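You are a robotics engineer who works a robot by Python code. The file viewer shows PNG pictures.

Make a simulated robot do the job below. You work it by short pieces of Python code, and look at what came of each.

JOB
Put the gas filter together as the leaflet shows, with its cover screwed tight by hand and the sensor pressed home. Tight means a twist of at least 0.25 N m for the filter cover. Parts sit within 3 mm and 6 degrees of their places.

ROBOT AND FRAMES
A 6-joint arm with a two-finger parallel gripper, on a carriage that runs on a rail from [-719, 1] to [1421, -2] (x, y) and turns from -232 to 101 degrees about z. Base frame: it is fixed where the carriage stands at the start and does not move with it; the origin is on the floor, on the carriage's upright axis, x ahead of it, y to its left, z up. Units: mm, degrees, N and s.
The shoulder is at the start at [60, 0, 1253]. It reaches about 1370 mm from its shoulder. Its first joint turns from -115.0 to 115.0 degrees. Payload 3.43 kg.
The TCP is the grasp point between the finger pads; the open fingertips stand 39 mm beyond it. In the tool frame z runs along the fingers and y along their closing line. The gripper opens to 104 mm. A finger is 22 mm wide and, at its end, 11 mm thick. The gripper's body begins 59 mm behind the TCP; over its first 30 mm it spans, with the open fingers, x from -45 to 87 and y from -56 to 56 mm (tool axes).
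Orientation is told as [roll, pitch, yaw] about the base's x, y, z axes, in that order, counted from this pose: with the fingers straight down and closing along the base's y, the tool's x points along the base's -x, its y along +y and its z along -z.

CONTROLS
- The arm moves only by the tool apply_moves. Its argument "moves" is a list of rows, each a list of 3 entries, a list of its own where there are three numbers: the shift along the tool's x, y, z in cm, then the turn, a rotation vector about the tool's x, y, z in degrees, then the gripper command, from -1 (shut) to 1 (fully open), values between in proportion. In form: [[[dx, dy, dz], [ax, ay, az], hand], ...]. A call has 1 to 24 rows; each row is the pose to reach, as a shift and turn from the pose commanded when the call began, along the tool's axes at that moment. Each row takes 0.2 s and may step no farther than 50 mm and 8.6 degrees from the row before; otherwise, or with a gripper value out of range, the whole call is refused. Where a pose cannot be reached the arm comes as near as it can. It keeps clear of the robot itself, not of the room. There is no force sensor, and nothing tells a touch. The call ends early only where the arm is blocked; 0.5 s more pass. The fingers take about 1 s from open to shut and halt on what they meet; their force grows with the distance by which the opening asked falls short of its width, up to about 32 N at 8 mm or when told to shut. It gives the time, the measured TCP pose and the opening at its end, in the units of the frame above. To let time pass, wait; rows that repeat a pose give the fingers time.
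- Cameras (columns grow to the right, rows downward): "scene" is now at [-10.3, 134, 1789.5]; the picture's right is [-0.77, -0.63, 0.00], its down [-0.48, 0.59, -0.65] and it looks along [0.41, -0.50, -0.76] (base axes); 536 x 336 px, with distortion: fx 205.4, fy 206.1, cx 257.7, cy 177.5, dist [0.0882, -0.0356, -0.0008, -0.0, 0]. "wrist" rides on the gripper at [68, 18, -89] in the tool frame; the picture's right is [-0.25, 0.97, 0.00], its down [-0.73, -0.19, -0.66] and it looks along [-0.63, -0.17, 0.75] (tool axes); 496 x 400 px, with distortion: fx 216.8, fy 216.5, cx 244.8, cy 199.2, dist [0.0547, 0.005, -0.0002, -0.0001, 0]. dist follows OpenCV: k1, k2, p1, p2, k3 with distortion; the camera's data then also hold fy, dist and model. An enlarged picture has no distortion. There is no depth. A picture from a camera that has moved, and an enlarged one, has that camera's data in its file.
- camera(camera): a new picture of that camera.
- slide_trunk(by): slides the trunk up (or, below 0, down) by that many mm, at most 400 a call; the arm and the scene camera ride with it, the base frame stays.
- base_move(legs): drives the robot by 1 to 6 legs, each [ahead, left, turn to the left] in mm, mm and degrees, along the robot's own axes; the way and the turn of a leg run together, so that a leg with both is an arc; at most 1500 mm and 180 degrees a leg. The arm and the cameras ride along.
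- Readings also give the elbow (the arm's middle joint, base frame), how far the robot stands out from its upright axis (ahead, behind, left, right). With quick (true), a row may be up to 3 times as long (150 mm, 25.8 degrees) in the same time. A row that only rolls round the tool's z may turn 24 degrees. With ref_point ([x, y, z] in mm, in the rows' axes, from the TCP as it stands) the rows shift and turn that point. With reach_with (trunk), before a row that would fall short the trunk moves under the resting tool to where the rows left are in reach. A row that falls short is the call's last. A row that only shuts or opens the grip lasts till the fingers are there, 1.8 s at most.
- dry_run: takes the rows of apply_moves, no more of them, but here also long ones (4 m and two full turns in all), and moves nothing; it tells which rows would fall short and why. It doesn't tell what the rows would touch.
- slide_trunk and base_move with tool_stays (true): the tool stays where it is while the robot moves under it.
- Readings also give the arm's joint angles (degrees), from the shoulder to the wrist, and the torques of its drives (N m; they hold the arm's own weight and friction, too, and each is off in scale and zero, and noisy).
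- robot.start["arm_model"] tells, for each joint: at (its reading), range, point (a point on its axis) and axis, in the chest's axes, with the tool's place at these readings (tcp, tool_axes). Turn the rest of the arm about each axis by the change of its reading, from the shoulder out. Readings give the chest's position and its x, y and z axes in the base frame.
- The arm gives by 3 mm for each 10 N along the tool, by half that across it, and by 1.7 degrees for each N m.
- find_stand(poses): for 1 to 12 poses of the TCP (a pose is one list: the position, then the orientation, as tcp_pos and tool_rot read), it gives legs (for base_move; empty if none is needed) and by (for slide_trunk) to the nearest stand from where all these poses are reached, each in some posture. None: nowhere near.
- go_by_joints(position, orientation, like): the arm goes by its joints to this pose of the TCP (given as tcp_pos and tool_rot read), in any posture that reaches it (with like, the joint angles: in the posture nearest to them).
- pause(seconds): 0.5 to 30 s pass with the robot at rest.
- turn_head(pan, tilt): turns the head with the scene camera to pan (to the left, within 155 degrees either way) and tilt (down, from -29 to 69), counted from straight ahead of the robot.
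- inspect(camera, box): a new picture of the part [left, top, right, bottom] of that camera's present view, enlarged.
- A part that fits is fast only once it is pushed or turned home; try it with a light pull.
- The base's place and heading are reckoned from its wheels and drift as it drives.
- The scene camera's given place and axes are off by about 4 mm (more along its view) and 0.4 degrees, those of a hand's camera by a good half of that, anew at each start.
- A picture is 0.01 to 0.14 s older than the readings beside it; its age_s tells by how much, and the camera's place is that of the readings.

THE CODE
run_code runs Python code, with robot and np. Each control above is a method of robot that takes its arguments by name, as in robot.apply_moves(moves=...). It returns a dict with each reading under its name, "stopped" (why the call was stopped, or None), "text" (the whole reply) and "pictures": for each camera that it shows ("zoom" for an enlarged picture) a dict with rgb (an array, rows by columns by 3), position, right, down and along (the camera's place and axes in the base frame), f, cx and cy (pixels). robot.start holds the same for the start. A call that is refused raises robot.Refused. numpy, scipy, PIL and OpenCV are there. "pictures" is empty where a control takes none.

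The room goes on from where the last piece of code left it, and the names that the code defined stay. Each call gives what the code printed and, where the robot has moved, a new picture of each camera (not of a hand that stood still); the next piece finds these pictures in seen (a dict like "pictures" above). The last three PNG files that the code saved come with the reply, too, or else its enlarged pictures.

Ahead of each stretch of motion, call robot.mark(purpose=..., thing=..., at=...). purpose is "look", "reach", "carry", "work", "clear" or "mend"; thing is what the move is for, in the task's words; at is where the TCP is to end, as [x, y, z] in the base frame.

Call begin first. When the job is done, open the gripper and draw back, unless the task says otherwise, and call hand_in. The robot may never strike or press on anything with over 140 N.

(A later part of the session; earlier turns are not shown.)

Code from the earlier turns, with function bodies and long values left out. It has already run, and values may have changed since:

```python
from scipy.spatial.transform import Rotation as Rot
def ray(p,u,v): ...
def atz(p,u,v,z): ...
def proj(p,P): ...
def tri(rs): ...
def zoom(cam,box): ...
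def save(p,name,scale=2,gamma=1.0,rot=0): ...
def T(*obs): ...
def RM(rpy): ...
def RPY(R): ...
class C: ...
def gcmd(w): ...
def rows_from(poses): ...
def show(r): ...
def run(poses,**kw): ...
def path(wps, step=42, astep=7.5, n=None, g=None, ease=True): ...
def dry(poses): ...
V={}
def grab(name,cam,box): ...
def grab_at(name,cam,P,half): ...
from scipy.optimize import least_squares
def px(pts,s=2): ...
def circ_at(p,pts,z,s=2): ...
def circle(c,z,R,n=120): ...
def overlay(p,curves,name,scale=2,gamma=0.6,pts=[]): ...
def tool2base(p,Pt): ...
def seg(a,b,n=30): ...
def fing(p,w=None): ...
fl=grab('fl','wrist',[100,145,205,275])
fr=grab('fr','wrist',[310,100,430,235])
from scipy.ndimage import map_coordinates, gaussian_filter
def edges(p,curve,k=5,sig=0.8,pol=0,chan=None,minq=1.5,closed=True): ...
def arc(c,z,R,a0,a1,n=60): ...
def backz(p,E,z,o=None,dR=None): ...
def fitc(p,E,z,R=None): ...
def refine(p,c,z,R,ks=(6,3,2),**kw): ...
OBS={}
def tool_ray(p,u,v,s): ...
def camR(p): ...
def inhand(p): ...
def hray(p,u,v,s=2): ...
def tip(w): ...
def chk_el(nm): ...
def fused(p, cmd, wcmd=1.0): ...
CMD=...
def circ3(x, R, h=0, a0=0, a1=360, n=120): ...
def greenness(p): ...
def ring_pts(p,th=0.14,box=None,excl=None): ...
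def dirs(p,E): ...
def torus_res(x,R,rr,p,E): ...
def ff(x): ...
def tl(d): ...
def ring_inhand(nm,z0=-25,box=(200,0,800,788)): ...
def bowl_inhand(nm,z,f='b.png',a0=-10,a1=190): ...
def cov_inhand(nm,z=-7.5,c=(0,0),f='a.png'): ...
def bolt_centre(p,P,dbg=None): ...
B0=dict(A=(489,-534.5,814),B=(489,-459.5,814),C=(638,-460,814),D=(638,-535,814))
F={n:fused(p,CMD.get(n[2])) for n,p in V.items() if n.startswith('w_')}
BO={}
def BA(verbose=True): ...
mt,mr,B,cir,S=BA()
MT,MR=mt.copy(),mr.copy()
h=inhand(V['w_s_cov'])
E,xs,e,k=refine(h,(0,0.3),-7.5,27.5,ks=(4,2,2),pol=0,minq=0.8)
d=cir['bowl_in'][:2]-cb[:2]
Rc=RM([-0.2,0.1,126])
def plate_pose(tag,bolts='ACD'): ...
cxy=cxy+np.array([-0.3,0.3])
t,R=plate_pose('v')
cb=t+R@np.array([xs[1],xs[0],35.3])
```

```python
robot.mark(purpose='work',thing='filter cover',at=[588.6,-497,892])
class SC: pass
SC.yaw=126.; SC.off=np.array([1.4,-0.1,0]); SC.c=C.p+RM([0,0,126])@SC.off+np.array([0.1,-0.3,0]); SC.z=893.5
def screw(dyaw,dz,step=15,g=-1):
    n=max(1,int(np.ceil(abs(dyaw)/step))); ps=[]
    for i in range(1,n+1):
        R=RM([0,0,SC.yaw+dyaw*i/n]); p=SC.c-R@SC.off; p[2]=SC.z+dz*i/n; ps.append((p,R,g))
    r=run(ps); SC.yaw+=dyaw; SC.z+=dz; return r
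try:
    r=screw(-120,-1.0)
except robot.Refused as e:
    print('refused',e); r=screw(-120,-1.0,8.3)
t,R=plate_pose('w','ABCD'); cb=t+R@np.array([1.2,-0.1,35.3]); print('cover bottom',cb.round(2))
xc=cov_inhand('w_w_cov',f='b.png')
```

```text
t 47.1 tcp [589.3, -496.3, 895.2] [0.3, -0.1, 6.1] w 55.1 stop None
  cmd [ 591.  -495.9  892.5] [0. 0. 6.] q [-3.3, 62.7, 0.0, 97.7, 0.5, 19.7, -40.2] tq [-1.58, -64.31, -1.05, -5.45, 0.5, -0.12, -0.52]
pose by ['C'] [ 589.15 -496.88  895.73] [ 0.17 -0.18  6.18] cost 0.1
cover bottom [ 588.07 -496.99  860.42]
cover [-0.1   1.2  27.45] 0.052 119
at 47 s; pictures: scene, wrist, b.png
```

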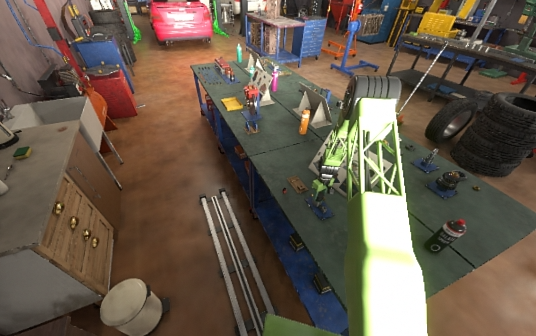

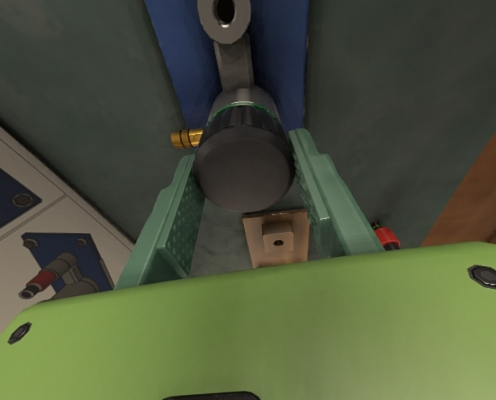

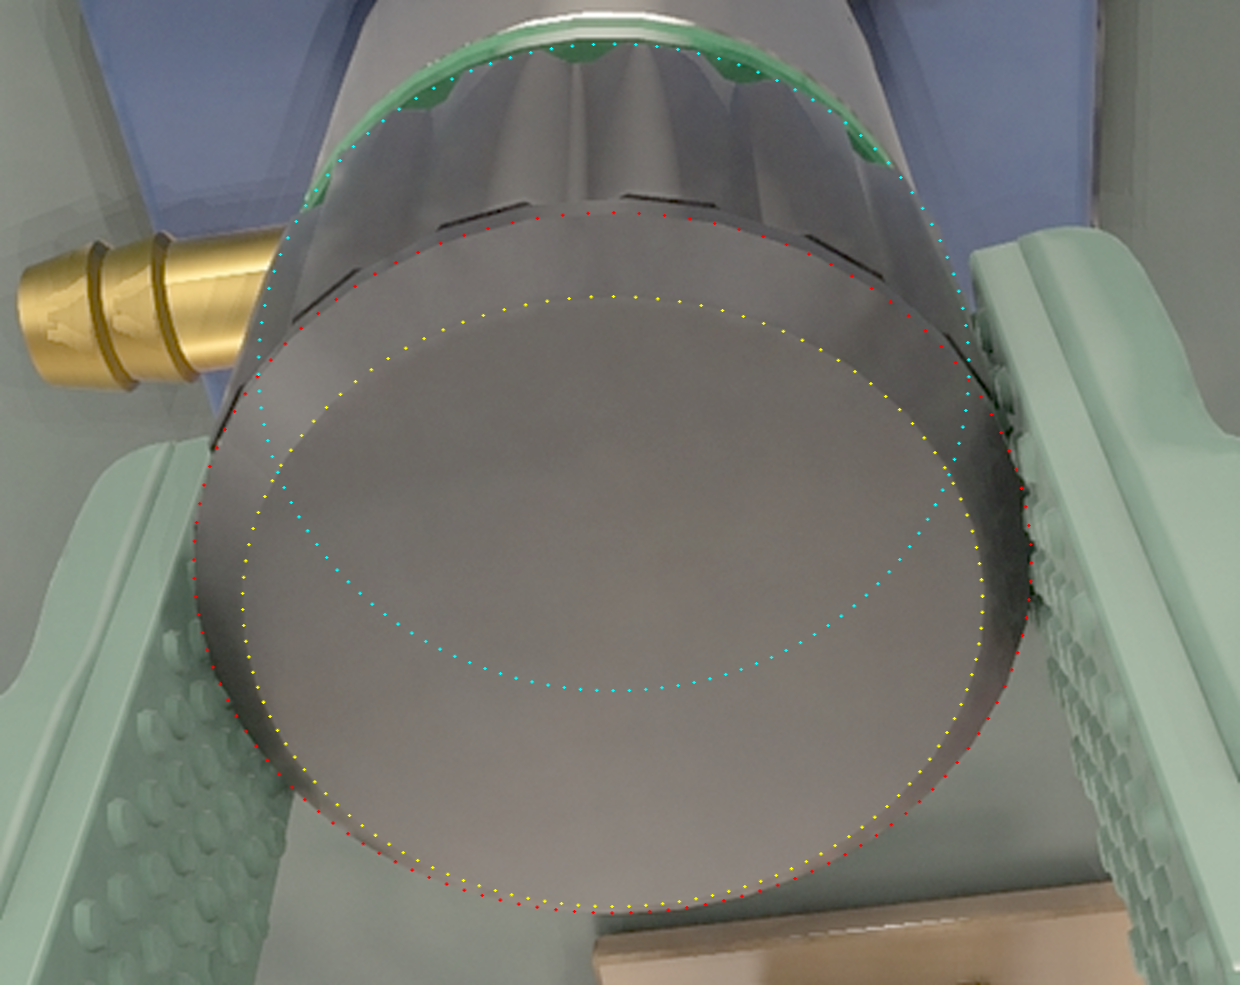

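```python
SC.c=SC.c+np.array([-0.4,-0.2,0])
r=screw(-96,-0.4)
t,R=plate_pose('x','ABCD'); cb=t+R@np.array([1.2,-0.1,35.3]); print('cover bottom',cb.round(2))
xc=cov_inhand('w_x_cov',f='b.png')
rr=robot.camera(camera='wrist'); print([k for k in rr if k!='pictures'])
```

```text
t 48.8 tcp [587.9, -499.2, 894.4] [0.1, -0.1, -89.8] w 55.1 stop None
  cmd [ 589.3 -497.8  892.1] [  0.   0. -90.] q [-3.2, 62.7, 0.0, 97.9, 0.1, 19.2, 56.0] tq [0.78, -63.17, -0.98, -4.1, 0.0, 0.6, -0.37]
pose by ['A', 'B', 'C'] [ 588.8  -498.11  894.7 ] [  0.11  -0.22 -89.72] cost 1.0
cover bottom [ 588.77 -497.05  859.4 ]
cover [-0.08  1.19 27.44] 0.052 120
['stopped', 'text', 'taken']
at 49 s; pictures: scene, wrist, b.png
```

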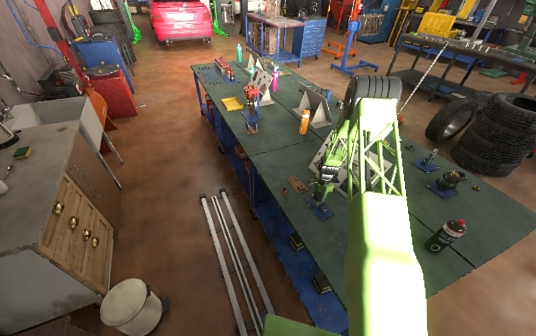

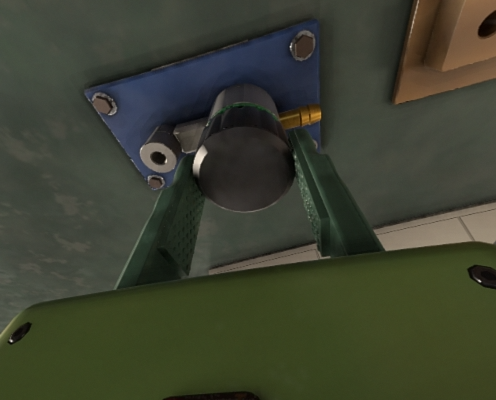

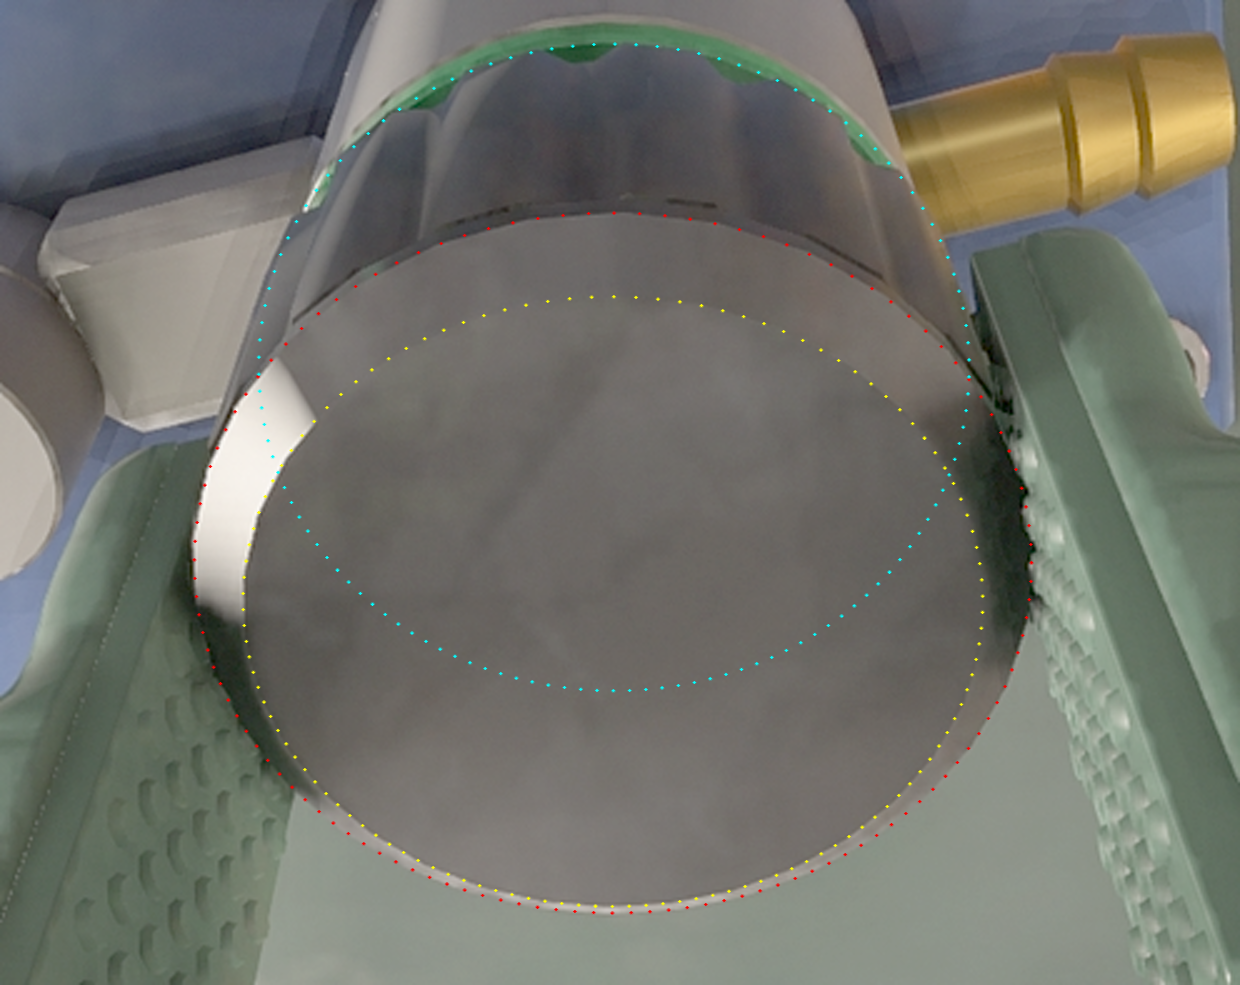

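```python
SC.c=SC.c+np.array([0.2,0.4,0])
r=screw(-108,-0.3)
t,R=plate_pose('y','ABCD'); cb=t+R@np.array([1.2,-0.1,35.3]); print('cover bottom',cb.round(2))
xc=cov_inhand('w_y_cov',f='b.png')
save(grab_at('s_y','scene',[589,-497,860],30),'c.png',3,0.6)
```

```text
t 50.8 tcp [587.6, -497.5, 895.0] [0.1, -0.1, 162.0] w 55.1 stop None
  cmd [ 588.  -495.6  891.8] [  0.   0. 162.] q [-3.3, 62.7, 0.0, 98.1, -0.5, 19.2, 164.7] tq [0.51, -64.41, -0.83, -5.27, 0.11, 0.01, -0.08]
pose by ['B', 'C', 'D'] [ 587.35 -496.63  894.35] [ 9.0000e-02 -1.8000e-01  1.6211e+02] cost 0.7
cover bottom [ 588.41 -496.92  859.05]
cover [-0.08  1.17 27.46] 0.058 120
at 51 s; pictures: scene, wrist, b.png, c.png
```

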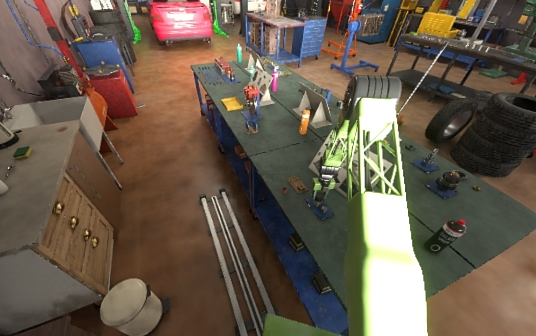

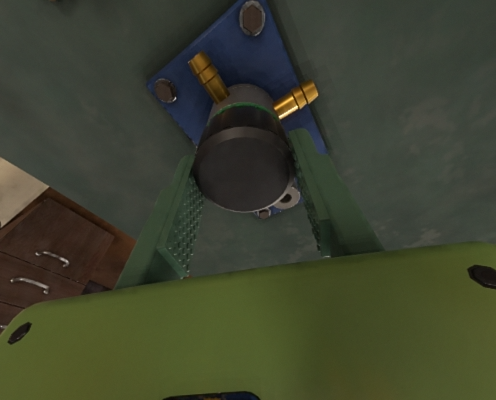

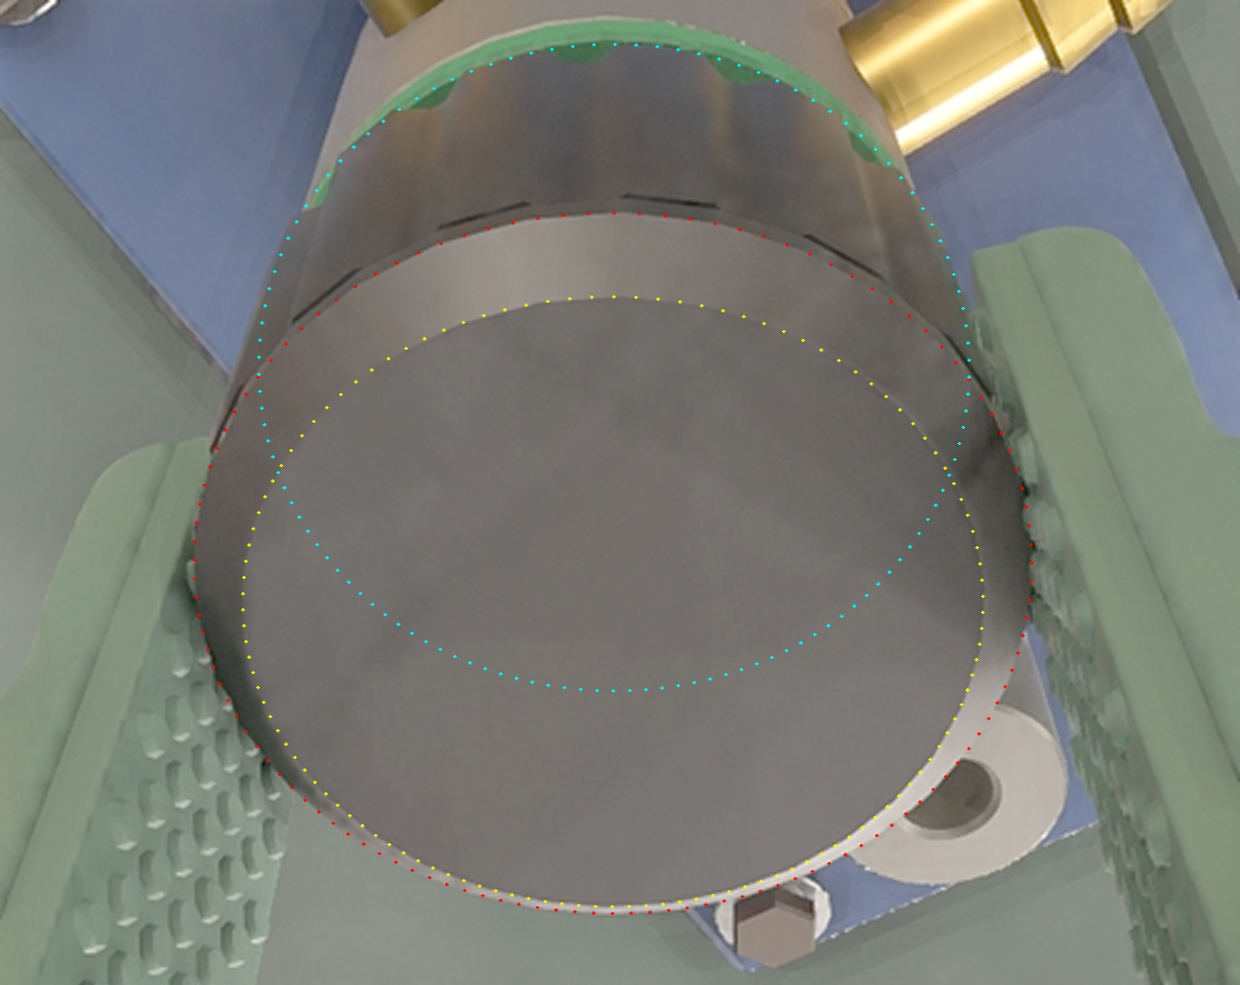

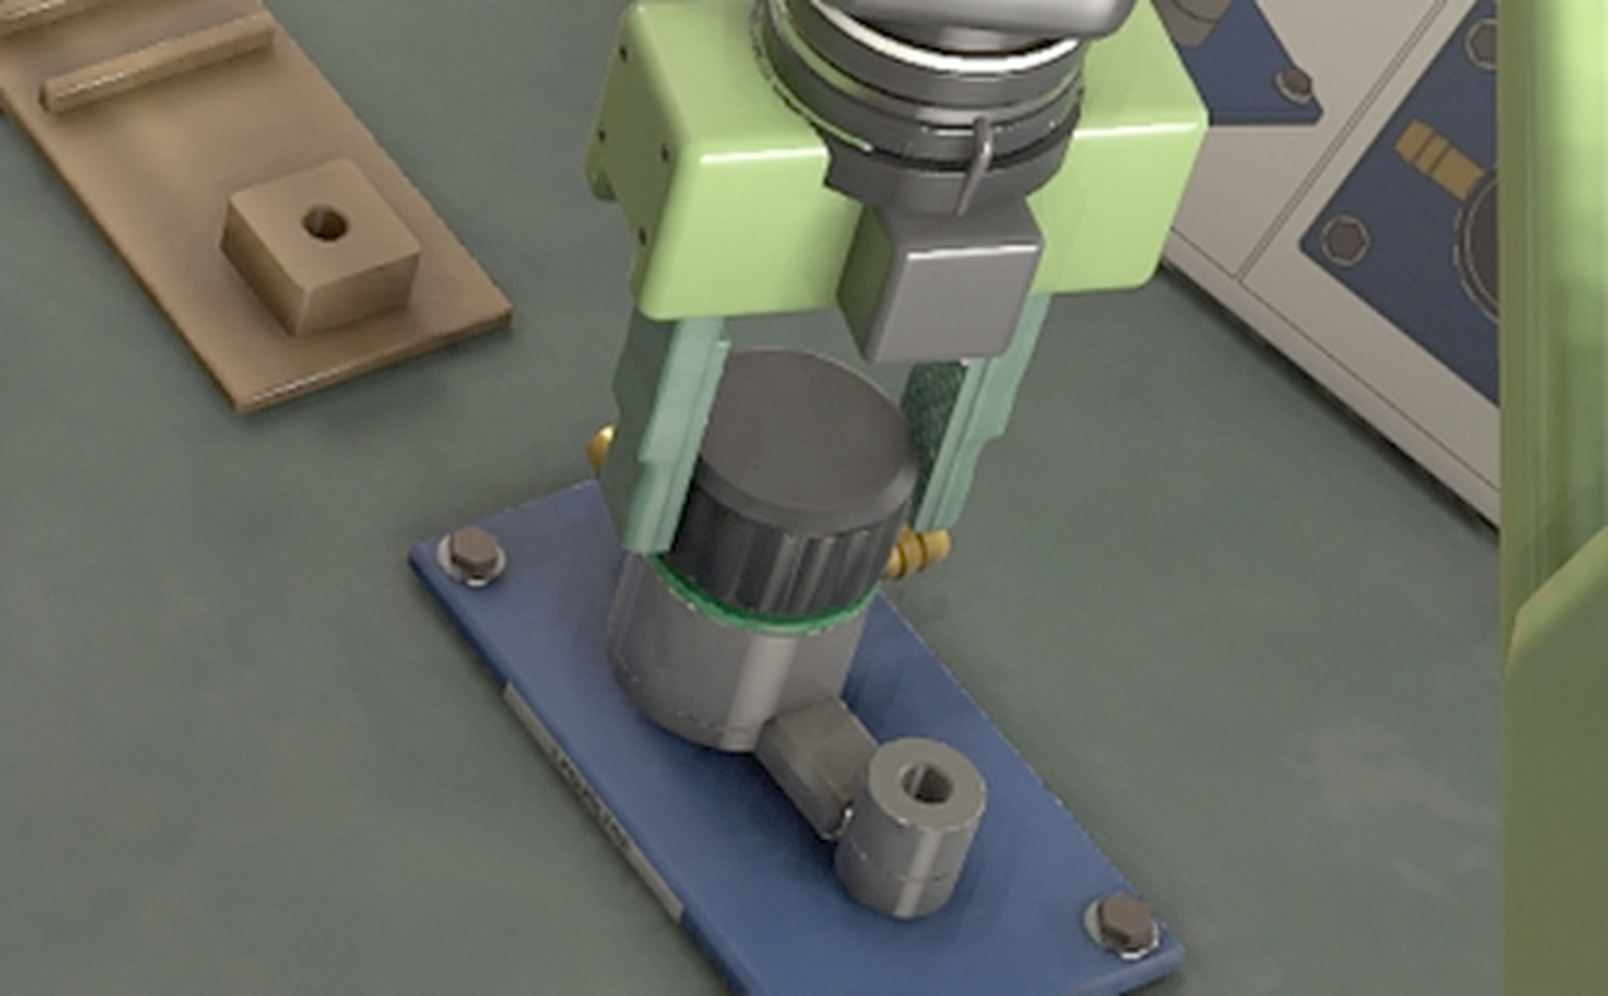

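```python
def run_yaw(seq):
    # seq: (yaw, z, grip, centre, offset); rows with unwrapped roll
    rows=[]
    for yaw,z,g,c,off in seq:
        R=RM([0,0,yaw]); p=np.array(c,float)-R@off; p[2]=z
        rows.append([[float(v) for v in C.R.T@(p-C.p)/10],[0.,0.,float(SC.yaw-yaw)],float(g)])
    r=robot.apply_moves(moves=rows); C.p,C.R,C.g,C.last=p,R,g,r; SC.yaw,SC.z,SC.c,SC.off=yaw,z,np.array(c,float),off
    show(r)
    if r['stopped']: print(r['text'])
    return r
def regrip(zfree,znew,yaw1=126):
    c1=np.array([589.6,-496.0,0]); o1=np.array([0.7,-0.15,0]); go=gcmd(66); y0=SC.yaw
    seq=[(y0,zfree,go,SC.c,SC.off),(y0,zfree,go,SC.c,SC.off)]
    n=int(np.ceil((yaw1-y0)/23.5))+1; w=np.ones(n); w[0]=w[-1]=0.5; s=np.cumsum(w)/w.sum()
    seq+=[(y0+(yaw1-y0)*x,zfree+(znew-zfree)*x,go,c1,o1) for x in s]
    seq+=[(yaw1,znew,-1,c1,o1)]
    return run_yaw(seq)
robot.mark(purpose='work',thing='filter cover',at=[588.6,-497,893])
r=regrip(894.4,894.4)
t,R=plate_pose('z','ACD'); xc=cov_inhand('w_z_cov',f='b.png')
```

```text
t 56.2 tcp [589.8, -496.4, 893.2] [0.1, 0.1, 126.3] w 55.8 stop None
  cmd [ 589.1 -495.5  894.4] [  0.   0. 126.] q [-3.4, 62.7, 0.0, 98.1, -0.4, 19.1, -159.5] tq [-0.03, -70.48, -0.81, -6.42, 0.03, 0.09, -0.11]
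pose by ['A', 'C', 'D'] [ 588.3  -496.54  894.07] [1.2000e-01 3.0000e-02 1.2626e+02] cost 1.8
cover [-0.14  0.04 27.63] 0.144 120
at 56 s; pictures: scene, wrist, b.png
```

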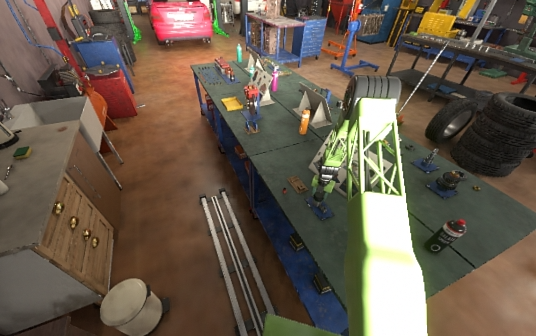

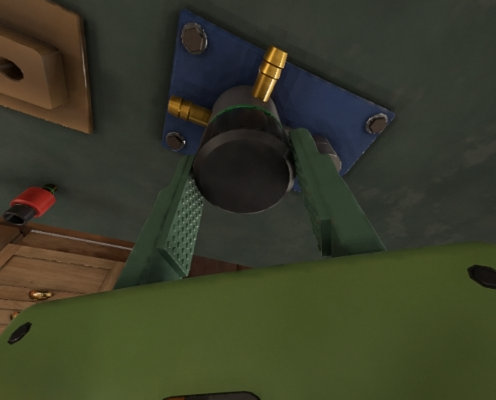

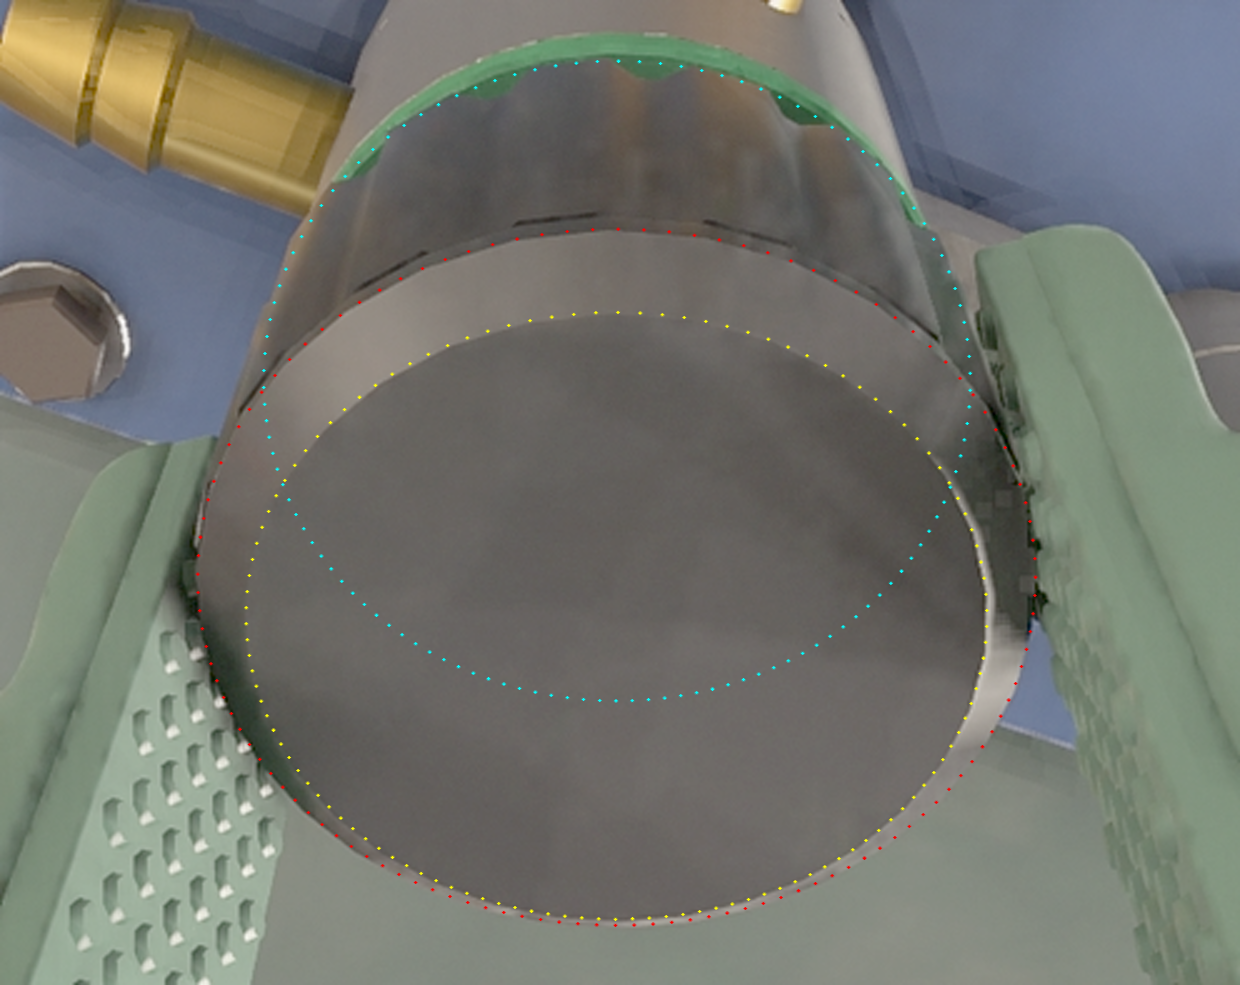

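```python
def rib_phase(p,c=(0,0),z=-7.5):
    h=inhand(p); a=(255*(p['rgb']/255.)**0.6); th=np.radians(np.arange(45,135,0.25)); best=[]
    # green ring seen through the flutes at the lower edge, and the dark dashes at the upper one
    g=gaussian_filter(a[...,1]-a[...,0],0.7); lum=gaussian_filter(a.mean(2),0.5)
    out=[]
    for im,R,zs in ((g,27.0,[z-28.3]),(-lum,27.6,np.arange(z-3,z-1,0.25))):
        pr=np.max([map_coordinates(im,proj(h,np.c_[c[0]+R*np.cos(th),c[1]+R*np.sin(th),np.full(len(th),zz)]).T[::-1],order=1) for zz in zs],0)
        out.append(round(float(np.degrees(np.angle(((pr-pr.mean())*np.exp(16j*th)).sum()))/16),1))
    return out
print([rib_phase(V[n],c) for n,c in (('w_v_cov',(-0.1,1.2)),('w_w_cov',(-0.1,1.2)),('w_x_cov',(-0.1,1.2)),('w_y_cov',(-0.1,1.2)),('w_z_cov',(-0.1,0.05)))])
def turn(dyaw,dz,step=16):
    n=max(1,int(np.ceil(abs(dyaw)/step)))
    r=run_yaw([(SC.yaw+dyaw*i/n,SC.z+dz*i/n,-1,SC.c,SC.off) for i in range(1,n+1)])
    lag=(r['tool_rot'][2]-SC.yaw+180)%360-180; tq=r['joint torques'][6]+0.1
    p=grab('w_0_cov','wrist',[170,100,320,221]); ph=rib_phase(p,(-0.1,0.05))
    print('   yaw',SC.yaw,'lag',round(lag,2),'dtq',round(tq,2),'ribs',ph); return r,lag,tq,ph
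ph0=rib_phase(V['w_z_cov'],(-0.1,0.05))
for i in range(4):
    r,lag,tq,ph=turn(-81,-1.6 if i==0 else -0.45)
    if r['stopped'] or abs(lag)>0.7 or abs(tq)>0.5 or abs(ph[0]-ph0[0])>1.5: break
xc=cov_inhand('w_1_cov',f='b.png'); t,R=plate_pose('1','ABCD')
```

```text
[[-9.9, 0.8], [-9.9, 0.8], [-10.0, -0.1], [-10.0, 0.8], [3.2, -7.8]]
t 57.9 tcp [590.0, -497.3, 892.0] [0.1, 0.1, 44.6] w 55.8 stop None
  cmd [ 590.  -495.4  892.8] [ 0.  0. 45.] q [-3.4, 62.8, 0.0, 97.8, -0.2, 19.5, -78.1] tq [0.28, -68.04, -0.92, -5.92, 0.1, 0.09, -0.11]
   yaw 45.0 lag -0.4 dtq -0.01 ribs [3.5, -7.9]
t 59.4 tcp [589.4, -496.4, 893.3] [0.2, 0.1, -36.1] w 55.8 stop None
  cmd [ 590.3 -496.3  892.4] [  0.   0. -36.] q [-3.3, 62.8, 0.0, 97.8, 0.4, 19.4, 2.0] tq [0.23, -66.72, -0.86, -4.15, 0.16, 0.94, -0.3]
   yaw -36.0 lag -0.1 dtq -0.2 ribs [3.5, -9.4]
t 60.9 tcp [588.5, -496.8, 891.9] [0.0, 0.0, -116.9] w 55.8 stop None
  cmd [ 589.4 -496.7  891.9] [   0.    0. -117.] q [-3.2, 62.8, 0.0, 98.0, 0.3, 19.1, 82.9] tq [0.07, -68.24, -0.8, -5.37, 0.11, 0.09, -0.36]
   yaw -117.0 lag 0.1 dtq -0.26 ribs [3.1, -7.6]
t 62.4 tcp [588.1, -496.1, 892.2] [0.1, 0.1, 161.8] w 55.8 stop None
  cmd [ 588.9 -495.9  891.4] [  0.   0. 162.] q [-3.3, 62.8, 0.0, 98.1, -0.3, 19.0, 164.7] tq [0.48, -65.48, -0.75, -5.11, -0.04, 0.42, -0.25]
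   yaw -198.0 lag -0.2 dtq -0.15 ribs [3.6, -8.0]
cover [-0.16 -0.09 27.7 ] 0.089 120
pose by ['B', 'C', 'D'] [ 588.07 -496.92  892.35] [ 4.0000e-02 -0.0000e+00  1.6195e+02] cost 1.4
at 62 s; pictures: scene, wrist, b.png
```

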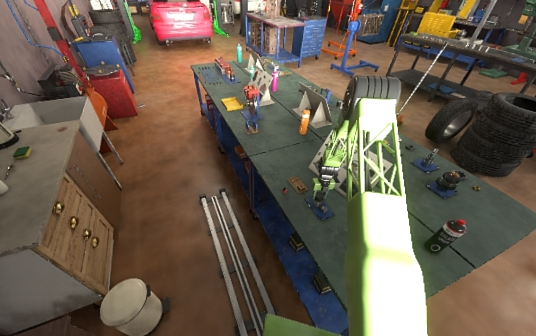

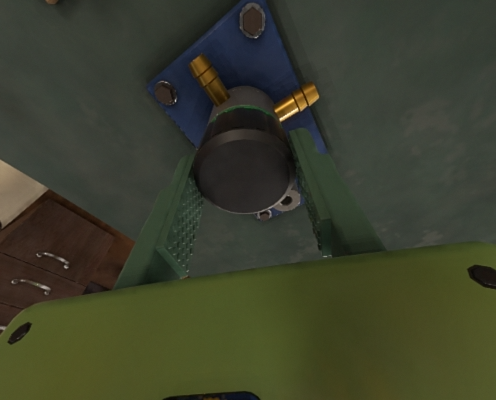

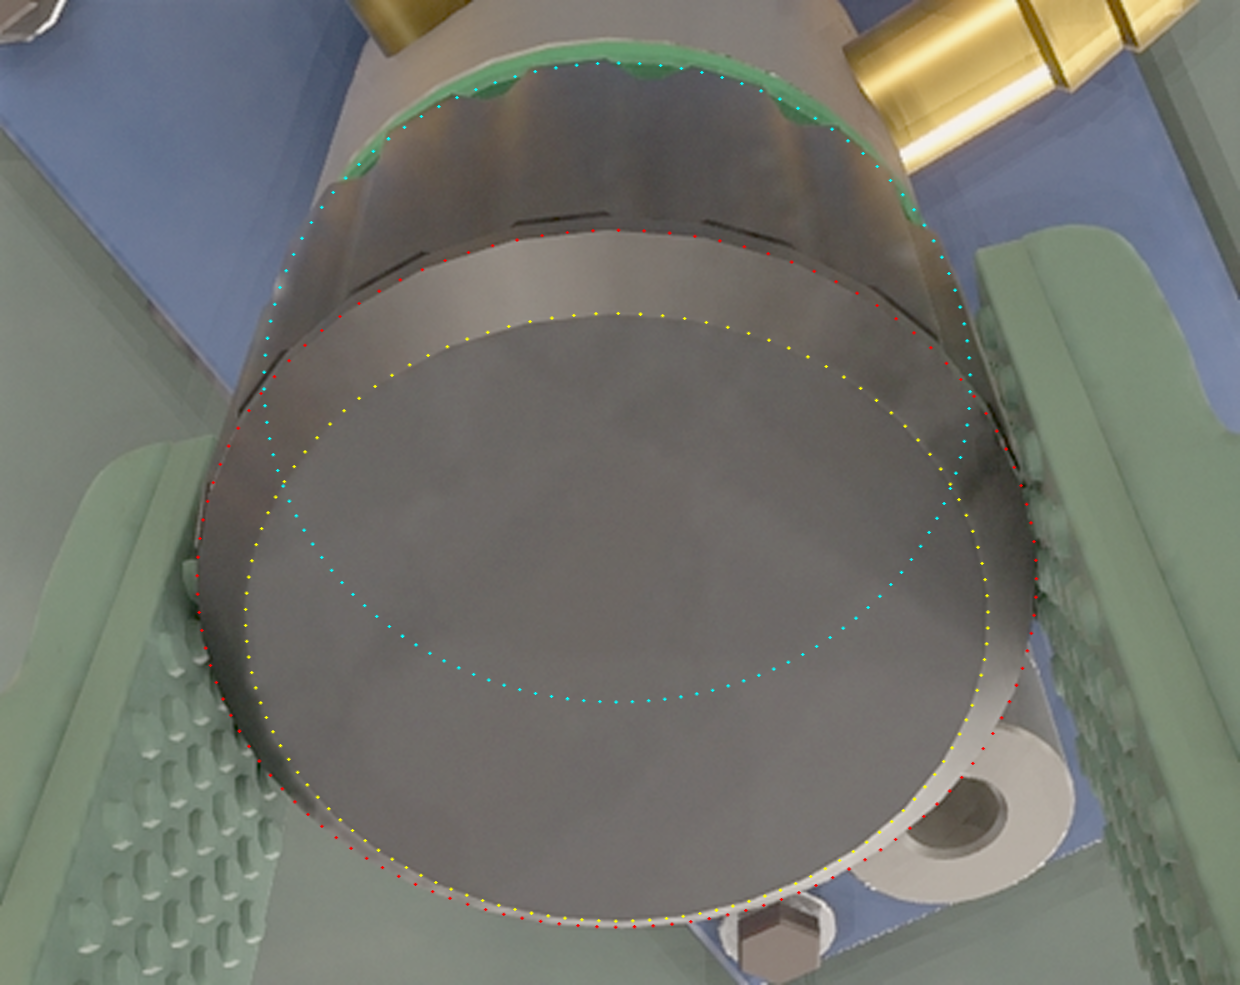

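```python
r=regrip(892.5,892.5)
p=grab('w_2_cov','wrist',[170,100,320,221]); ph0=rib_phase(p,(-0.1,0.05)); print(ph0)
for i in range(4):
    r,lag,tq,ph=turn(-81,-1.5 if i==0 else -0.45)
    if r['stopped'] or lag>0.6 or abs(tq)>0.5 or abs(ph[0]-ph0[0])>1.5: break
xc=cov_inhand('w_3_cov',f='b.png'); t,R=plate_pose('3','ABCD')
save(grab_at('s_3','scene',[589,-497,860],30),'c.png',3,0.6)
```

```text
t 67.8 tcp [588.3, -495.7, 891.7] [0.0, -0.1, 126.2] w 55.4 stop None
  cmd [ 589.1 -495.5  892.5] [  0.   0. 126.] q [-3.3, 62.9, 0.0, 97.9, 0.2, 19.4, -160.0] tq [-0.21, -70.4, -0.98, -6.54, 0.09, 0.15, -0.07]
[-6.0, 5.5]
t 69.4 tcp [588.9, -496.7, 891.6] [0.0, -0.2, 44.7] w 55.4 stop None
  cmd [ 590.  -495.4  891. ] [ 0.  0. 45.] q [-3.3, 62.9, 0.0, 97.9, 0.6, 19.1, -79.0] tq [0.75, -66.98, -0.64, -3.39, 0.06, 1.03, -0.37]
   yaw 45.0 lag -0.3 dtq -0.27 ribs [-5.5, 5.5]
t 70.9 tcp [589.2, -497.9, 890.7] [-0.1, -0.1, -36.2] w 55.4 stop None
  cmd [ 590.3 -496.3  890.6] [  0.   0. -36.] q [-3.3, 63.0, 0.0, 97.8, 0.1, 19.2, 2.4] tq [0.44, -66.21, -0.89, -3.84, 0.08, 0.86, -0.32]
   yaw -36.0 lag -0.2 dtq -0.22 ribs [-6.2, 4.9]
t 72.4 tcp [588.8, -498.0, 890.8] [0.2, 0.0, -117.1] w 55.4 stop None
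  cmd [ 589.4 -496.7  890.1] [   0.    0. -117.] q [-3.3, 63.0, 0.0, 97.9, -0.1, 19.1, 83.5] tq [0.41, -67.62, -0.88, -5.68, 0.04, 0.22, -0.28]
   yaw -117.0 lag -0.1 dtq -0.18 ribs [-6.8, 6.3]
t 74.0 tcp [589.0, -496.6, 891.4] [0.1, 0.0, 161.9] w 55.4 stop None
  cmd [ 588.9 -495.9  889.6] [  0.   0. 162.] q [-3.3, 63.0, 0.0, 98.0, -0.2, 19.1, 164.5] tq [0.46, -67.62, -0.89, -5.58, -0.15, 0.2, -0.17]
   yaw -198.0 lag -0.1 dtq -0.07 ribs [-6.1, 5.0]
cover [-0.31 -0.36 27.81] 0.055 120
pose by ['B', 'C', 'D'] [ 587.91 -496.84  890.63] [ 2.0000e-02 -6.0000e-02  1.6197e+02] cost 1.3
at 74 s; pictures: scene, wrist, b.png, c.png
```

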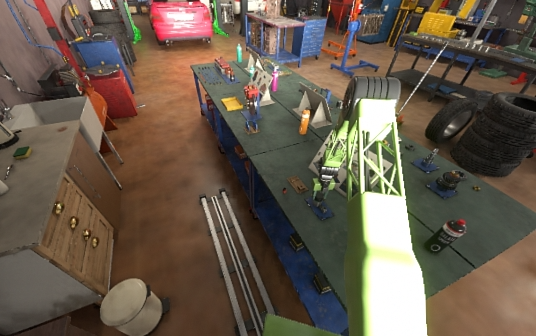

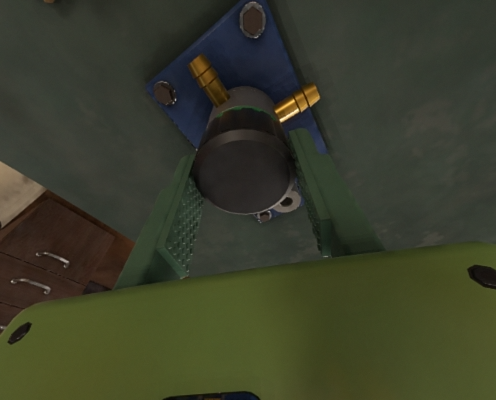

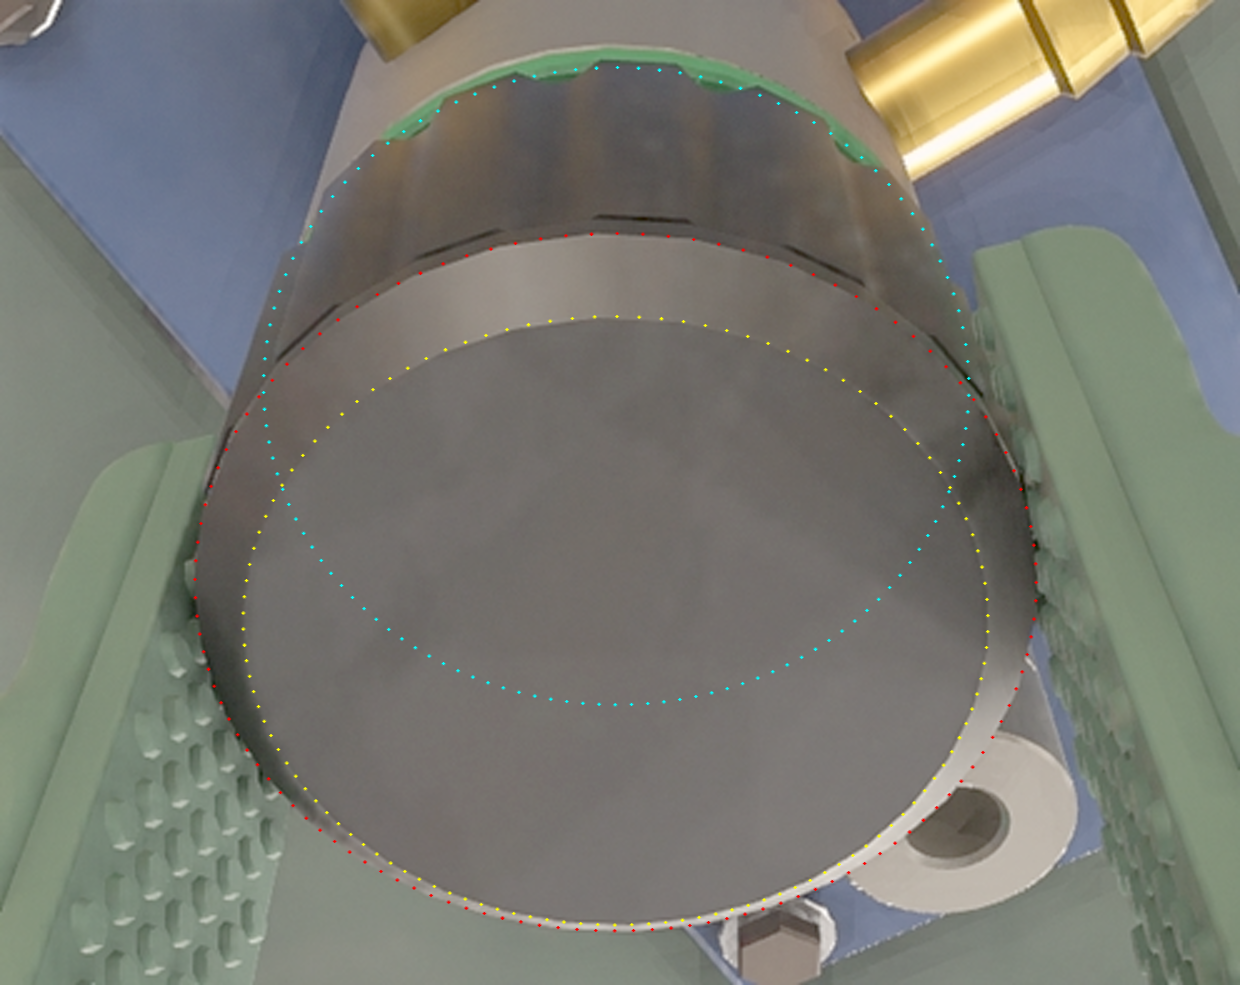

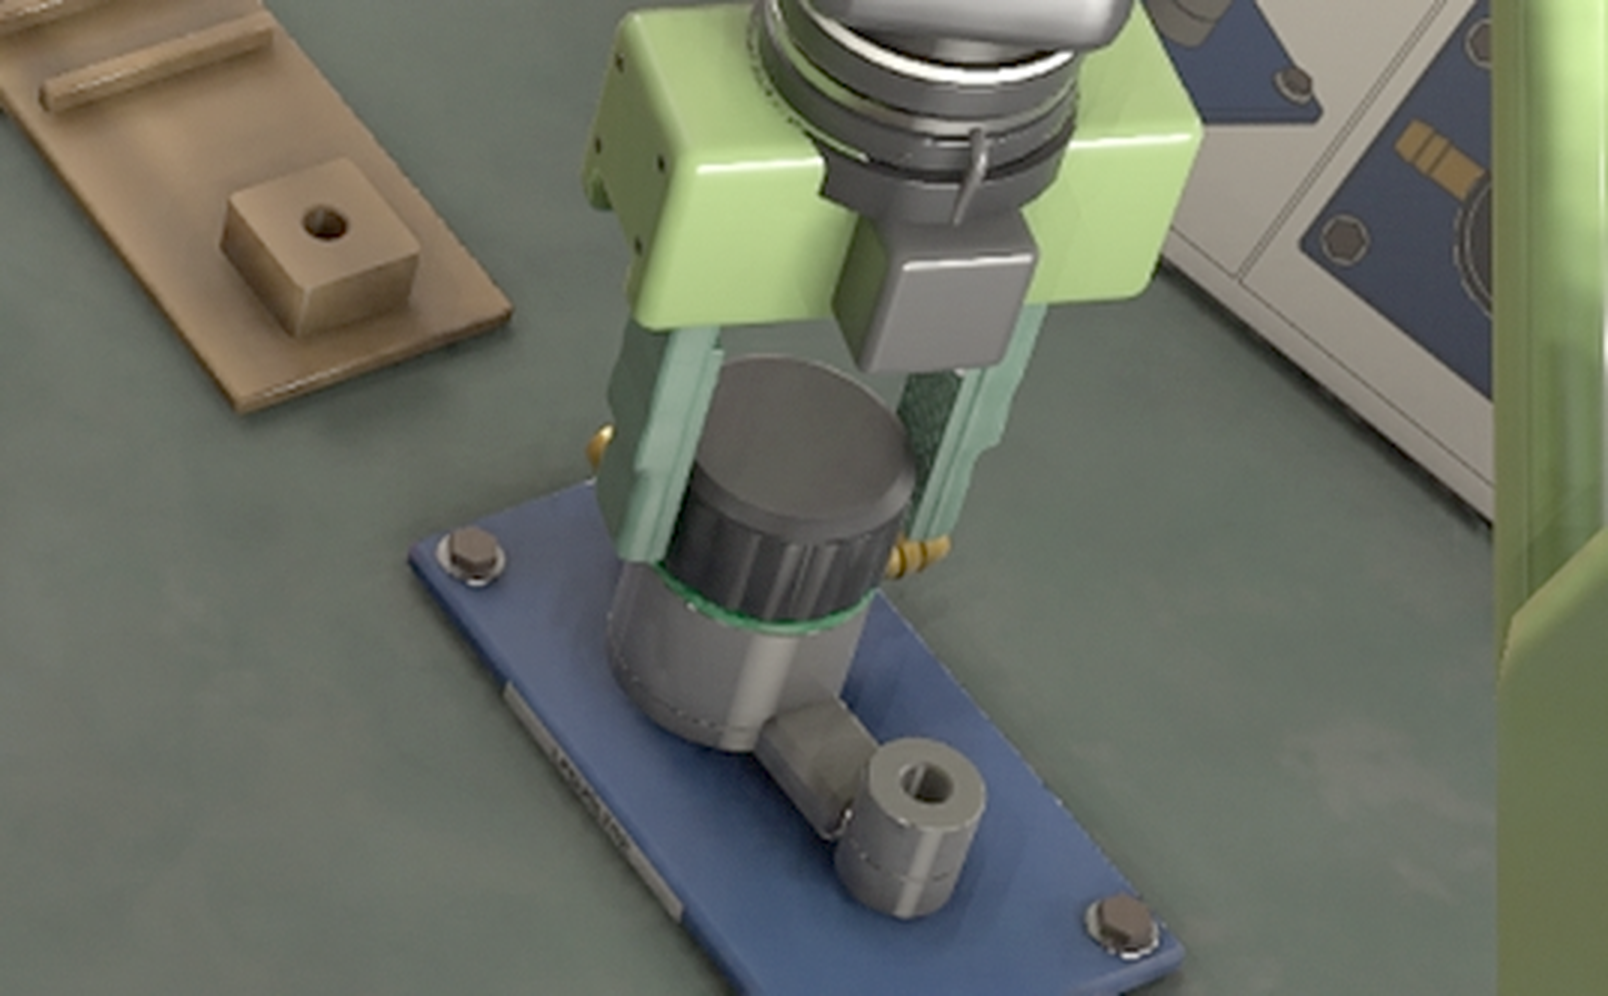

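```python
r=regrip(890.8,890.8)
p=grab('w_4_cov','wrist',[170,100,320,221]); ph0=rib_phase(p,(-0.1,0.0)); print(ph0)
for i in range(9):
    r,lag,tq,ph=turn(-36,-1.0 if i==0 else -0.2,12)
    if r['stopped'] or lag>0.45 or tq>0.2 or tq<-0.55 or abs((ph[0]-ph0[0]+11.25)%22.5-11.25)>1.8: break
xc=cov_inhand('w_5_cov',f='b.png'); t,R=plate_pose('5','ABCD')
```

```text
t 79.5 tcp [587.8, -495.1, 890.8] [0.0, 0.0, 126.1] w 55.4 stop None
  cmd [ 589.1 -495.5  890.8] [  0.   0. 126.] q [-3.4, 63.0, 0.0, 98.0, -0.1, 19.0, -159.7] tq [0.25, -70.4, -0.85, -6.27, 0.15, -0.14, -0.21]
[6.5, -5.4]
t 80.5 tcp [589.3, -496.2, 889.7] [0.1, 0.1, 89.9] w 55.4 stop None
  cmd [ 589.4 -495.3  889.8] [ 0.  0. 90.] q [-3.4, 63.0, 0.0, 97.9, 0.0, 19.1, -123.5] tq [3.28, -68.33, -1.0, -6.27, -0.17, 0.16, -0.19]
   yaw 90.0 lag -0.1 dtq -0.09 ribs [7.3, -2.9]
t 81.4 tcp [589.7, -496.0, 890.4] [0.0, -0.1, 53.9] w 55.4 stop None
  cmd [ 589.9 -495.3  889.6] [ 0.  0. 54.] q [-3.4, 63.0, 0.0, 97.8, 0.2, 19.2, -87.7] tq [4.0, -70.7, -0.97, -4.83, -0.06, 0.77, -0.3]
   yaw 54.0 lag -0.1 dtq -0.2 ribs [7.5, -3.7]
t 82.4 tcp [591.0, -496.5, 888.7] [0.1, -0.1, 17.8] w 55.4 stop None
  cmd [ 590.2 -495.6  889.4] [ 0.  0. 18.] q [-3.3, 63.1, 0.0, 97.7, 0.4, 19.2, -51.9] tq [3.79, -67.77, -0.71, -4.41, -0.36, 0.6, -0.22]
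   yaw 18.0 lag -0.2 dtq -0.12 ribs [7.0, -3.9]
t 83.4 tcp [591.0, -496.9, 887.7] [0.1, 0.0, -18.2] w 55.4 stop None
  cmd [ 590.3 -496.1  889.2] [  0.   0. -18.] q [-3.3, 63.1, 0.0, 97.7, 0.3, 19.1, -15.8] tq [0.63, -67.55, -0.8, -4.24, 0.06, 0.98, -0.15]
   yaw -18.0 lag -0.2 dtq -0.05 ribs [7.3, -4.0]
t 84.5 tcp [590.3, -497.6, 891.1] [-0.1, -0.1, -54.1] w 55.4 stop None
  cmd [ 590.1 -496.5  889. ] [  0.   0. -54.] q [-3.3, 63.1, 0.0, 97.7, 0.0, 19.1, 20.4] tq [-2.08, -66.71, -0.83, -3.52, 0.07, 1.19, -0.01]
   yaw -54.0 lag -0.1 dtq 0.09 ribs [7.3, -8.8]
t 85.4 tcp [589.5, -497.9, 890.6] [0.0, 0.0, -90.1] w 55.4 stop None
  cmd [ 589.8 -496.7  888.8] [  0.   0. -90.] q [-3.3, 63.1, 0.0, 97.8, -0.3, 19.0, 56.7] tq [-2.3, -67.54, -0.86, -3.4, 0.19, 0.92, -0.22]
   yaw -90.0 lag -0.1 dtq -0.12 ribs [7.2, 6.7]
t 86.3 tcp [587.5, -498.1, 889.8] [0.0, -0.1, -126.1] w 55.4 stop None
  cmd [ 589.3 -496.7  888.6] [   0.    0. -126.] q [-3.3, 63.1, 0.0, 97.8, -0.6, 19.0, 92.8] tq [-2.74, -68.09, -0.73, -5.01, 0.37, 0.19, -0.16]
   yaw -126.0 lag -0.1 dtq -0.06 ribs [6.7, -2.9]
t 87.3 tcp [587.3, -497.0, 890.5] [0.0, -0.3, -162.2] w 55.4 stop None
  cmd [ 589.  -496.4  888.4] [   0.    0. -162.] q [-3.3, 63.1, 0.0, 97.9, -0.6, 19.1, 129.0] tq [-2.56, -68.11, -1.01, -5.74, 0.33, 0.45, -0.36]
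   yaw -162.0 lag -0.2 dtq -0.26 ribs [7.3, -3.4]
t 88.2 tcp [587.7, -496.4, 889.8] [0.0, -0.2, 161.7] w 55.4 stop None
  cmd [ 588.9 -495.9  888.2] [  0.   0. 162.] q [-3.3, 63.1, 0.0, 97.9, -0.3, 19.2, 164.7] tq [0.15, -68.01, -0.84, -5.91, 0.06, 0.04, -0.28]
   yaw -198.0 lag -0.3 dtq -0.18 ribs [7.0, -3.5]
cover [ 0.14  0.06 27.61] 0.183 113
pose by ['B', 'C', 'D'] [ 587.48 -496.71  888.68] [-1.0000e-02 -2.9000e-01  1.6192e+02] cost 2.2
at 88 s; pictures: scene, wrist, b.png
```

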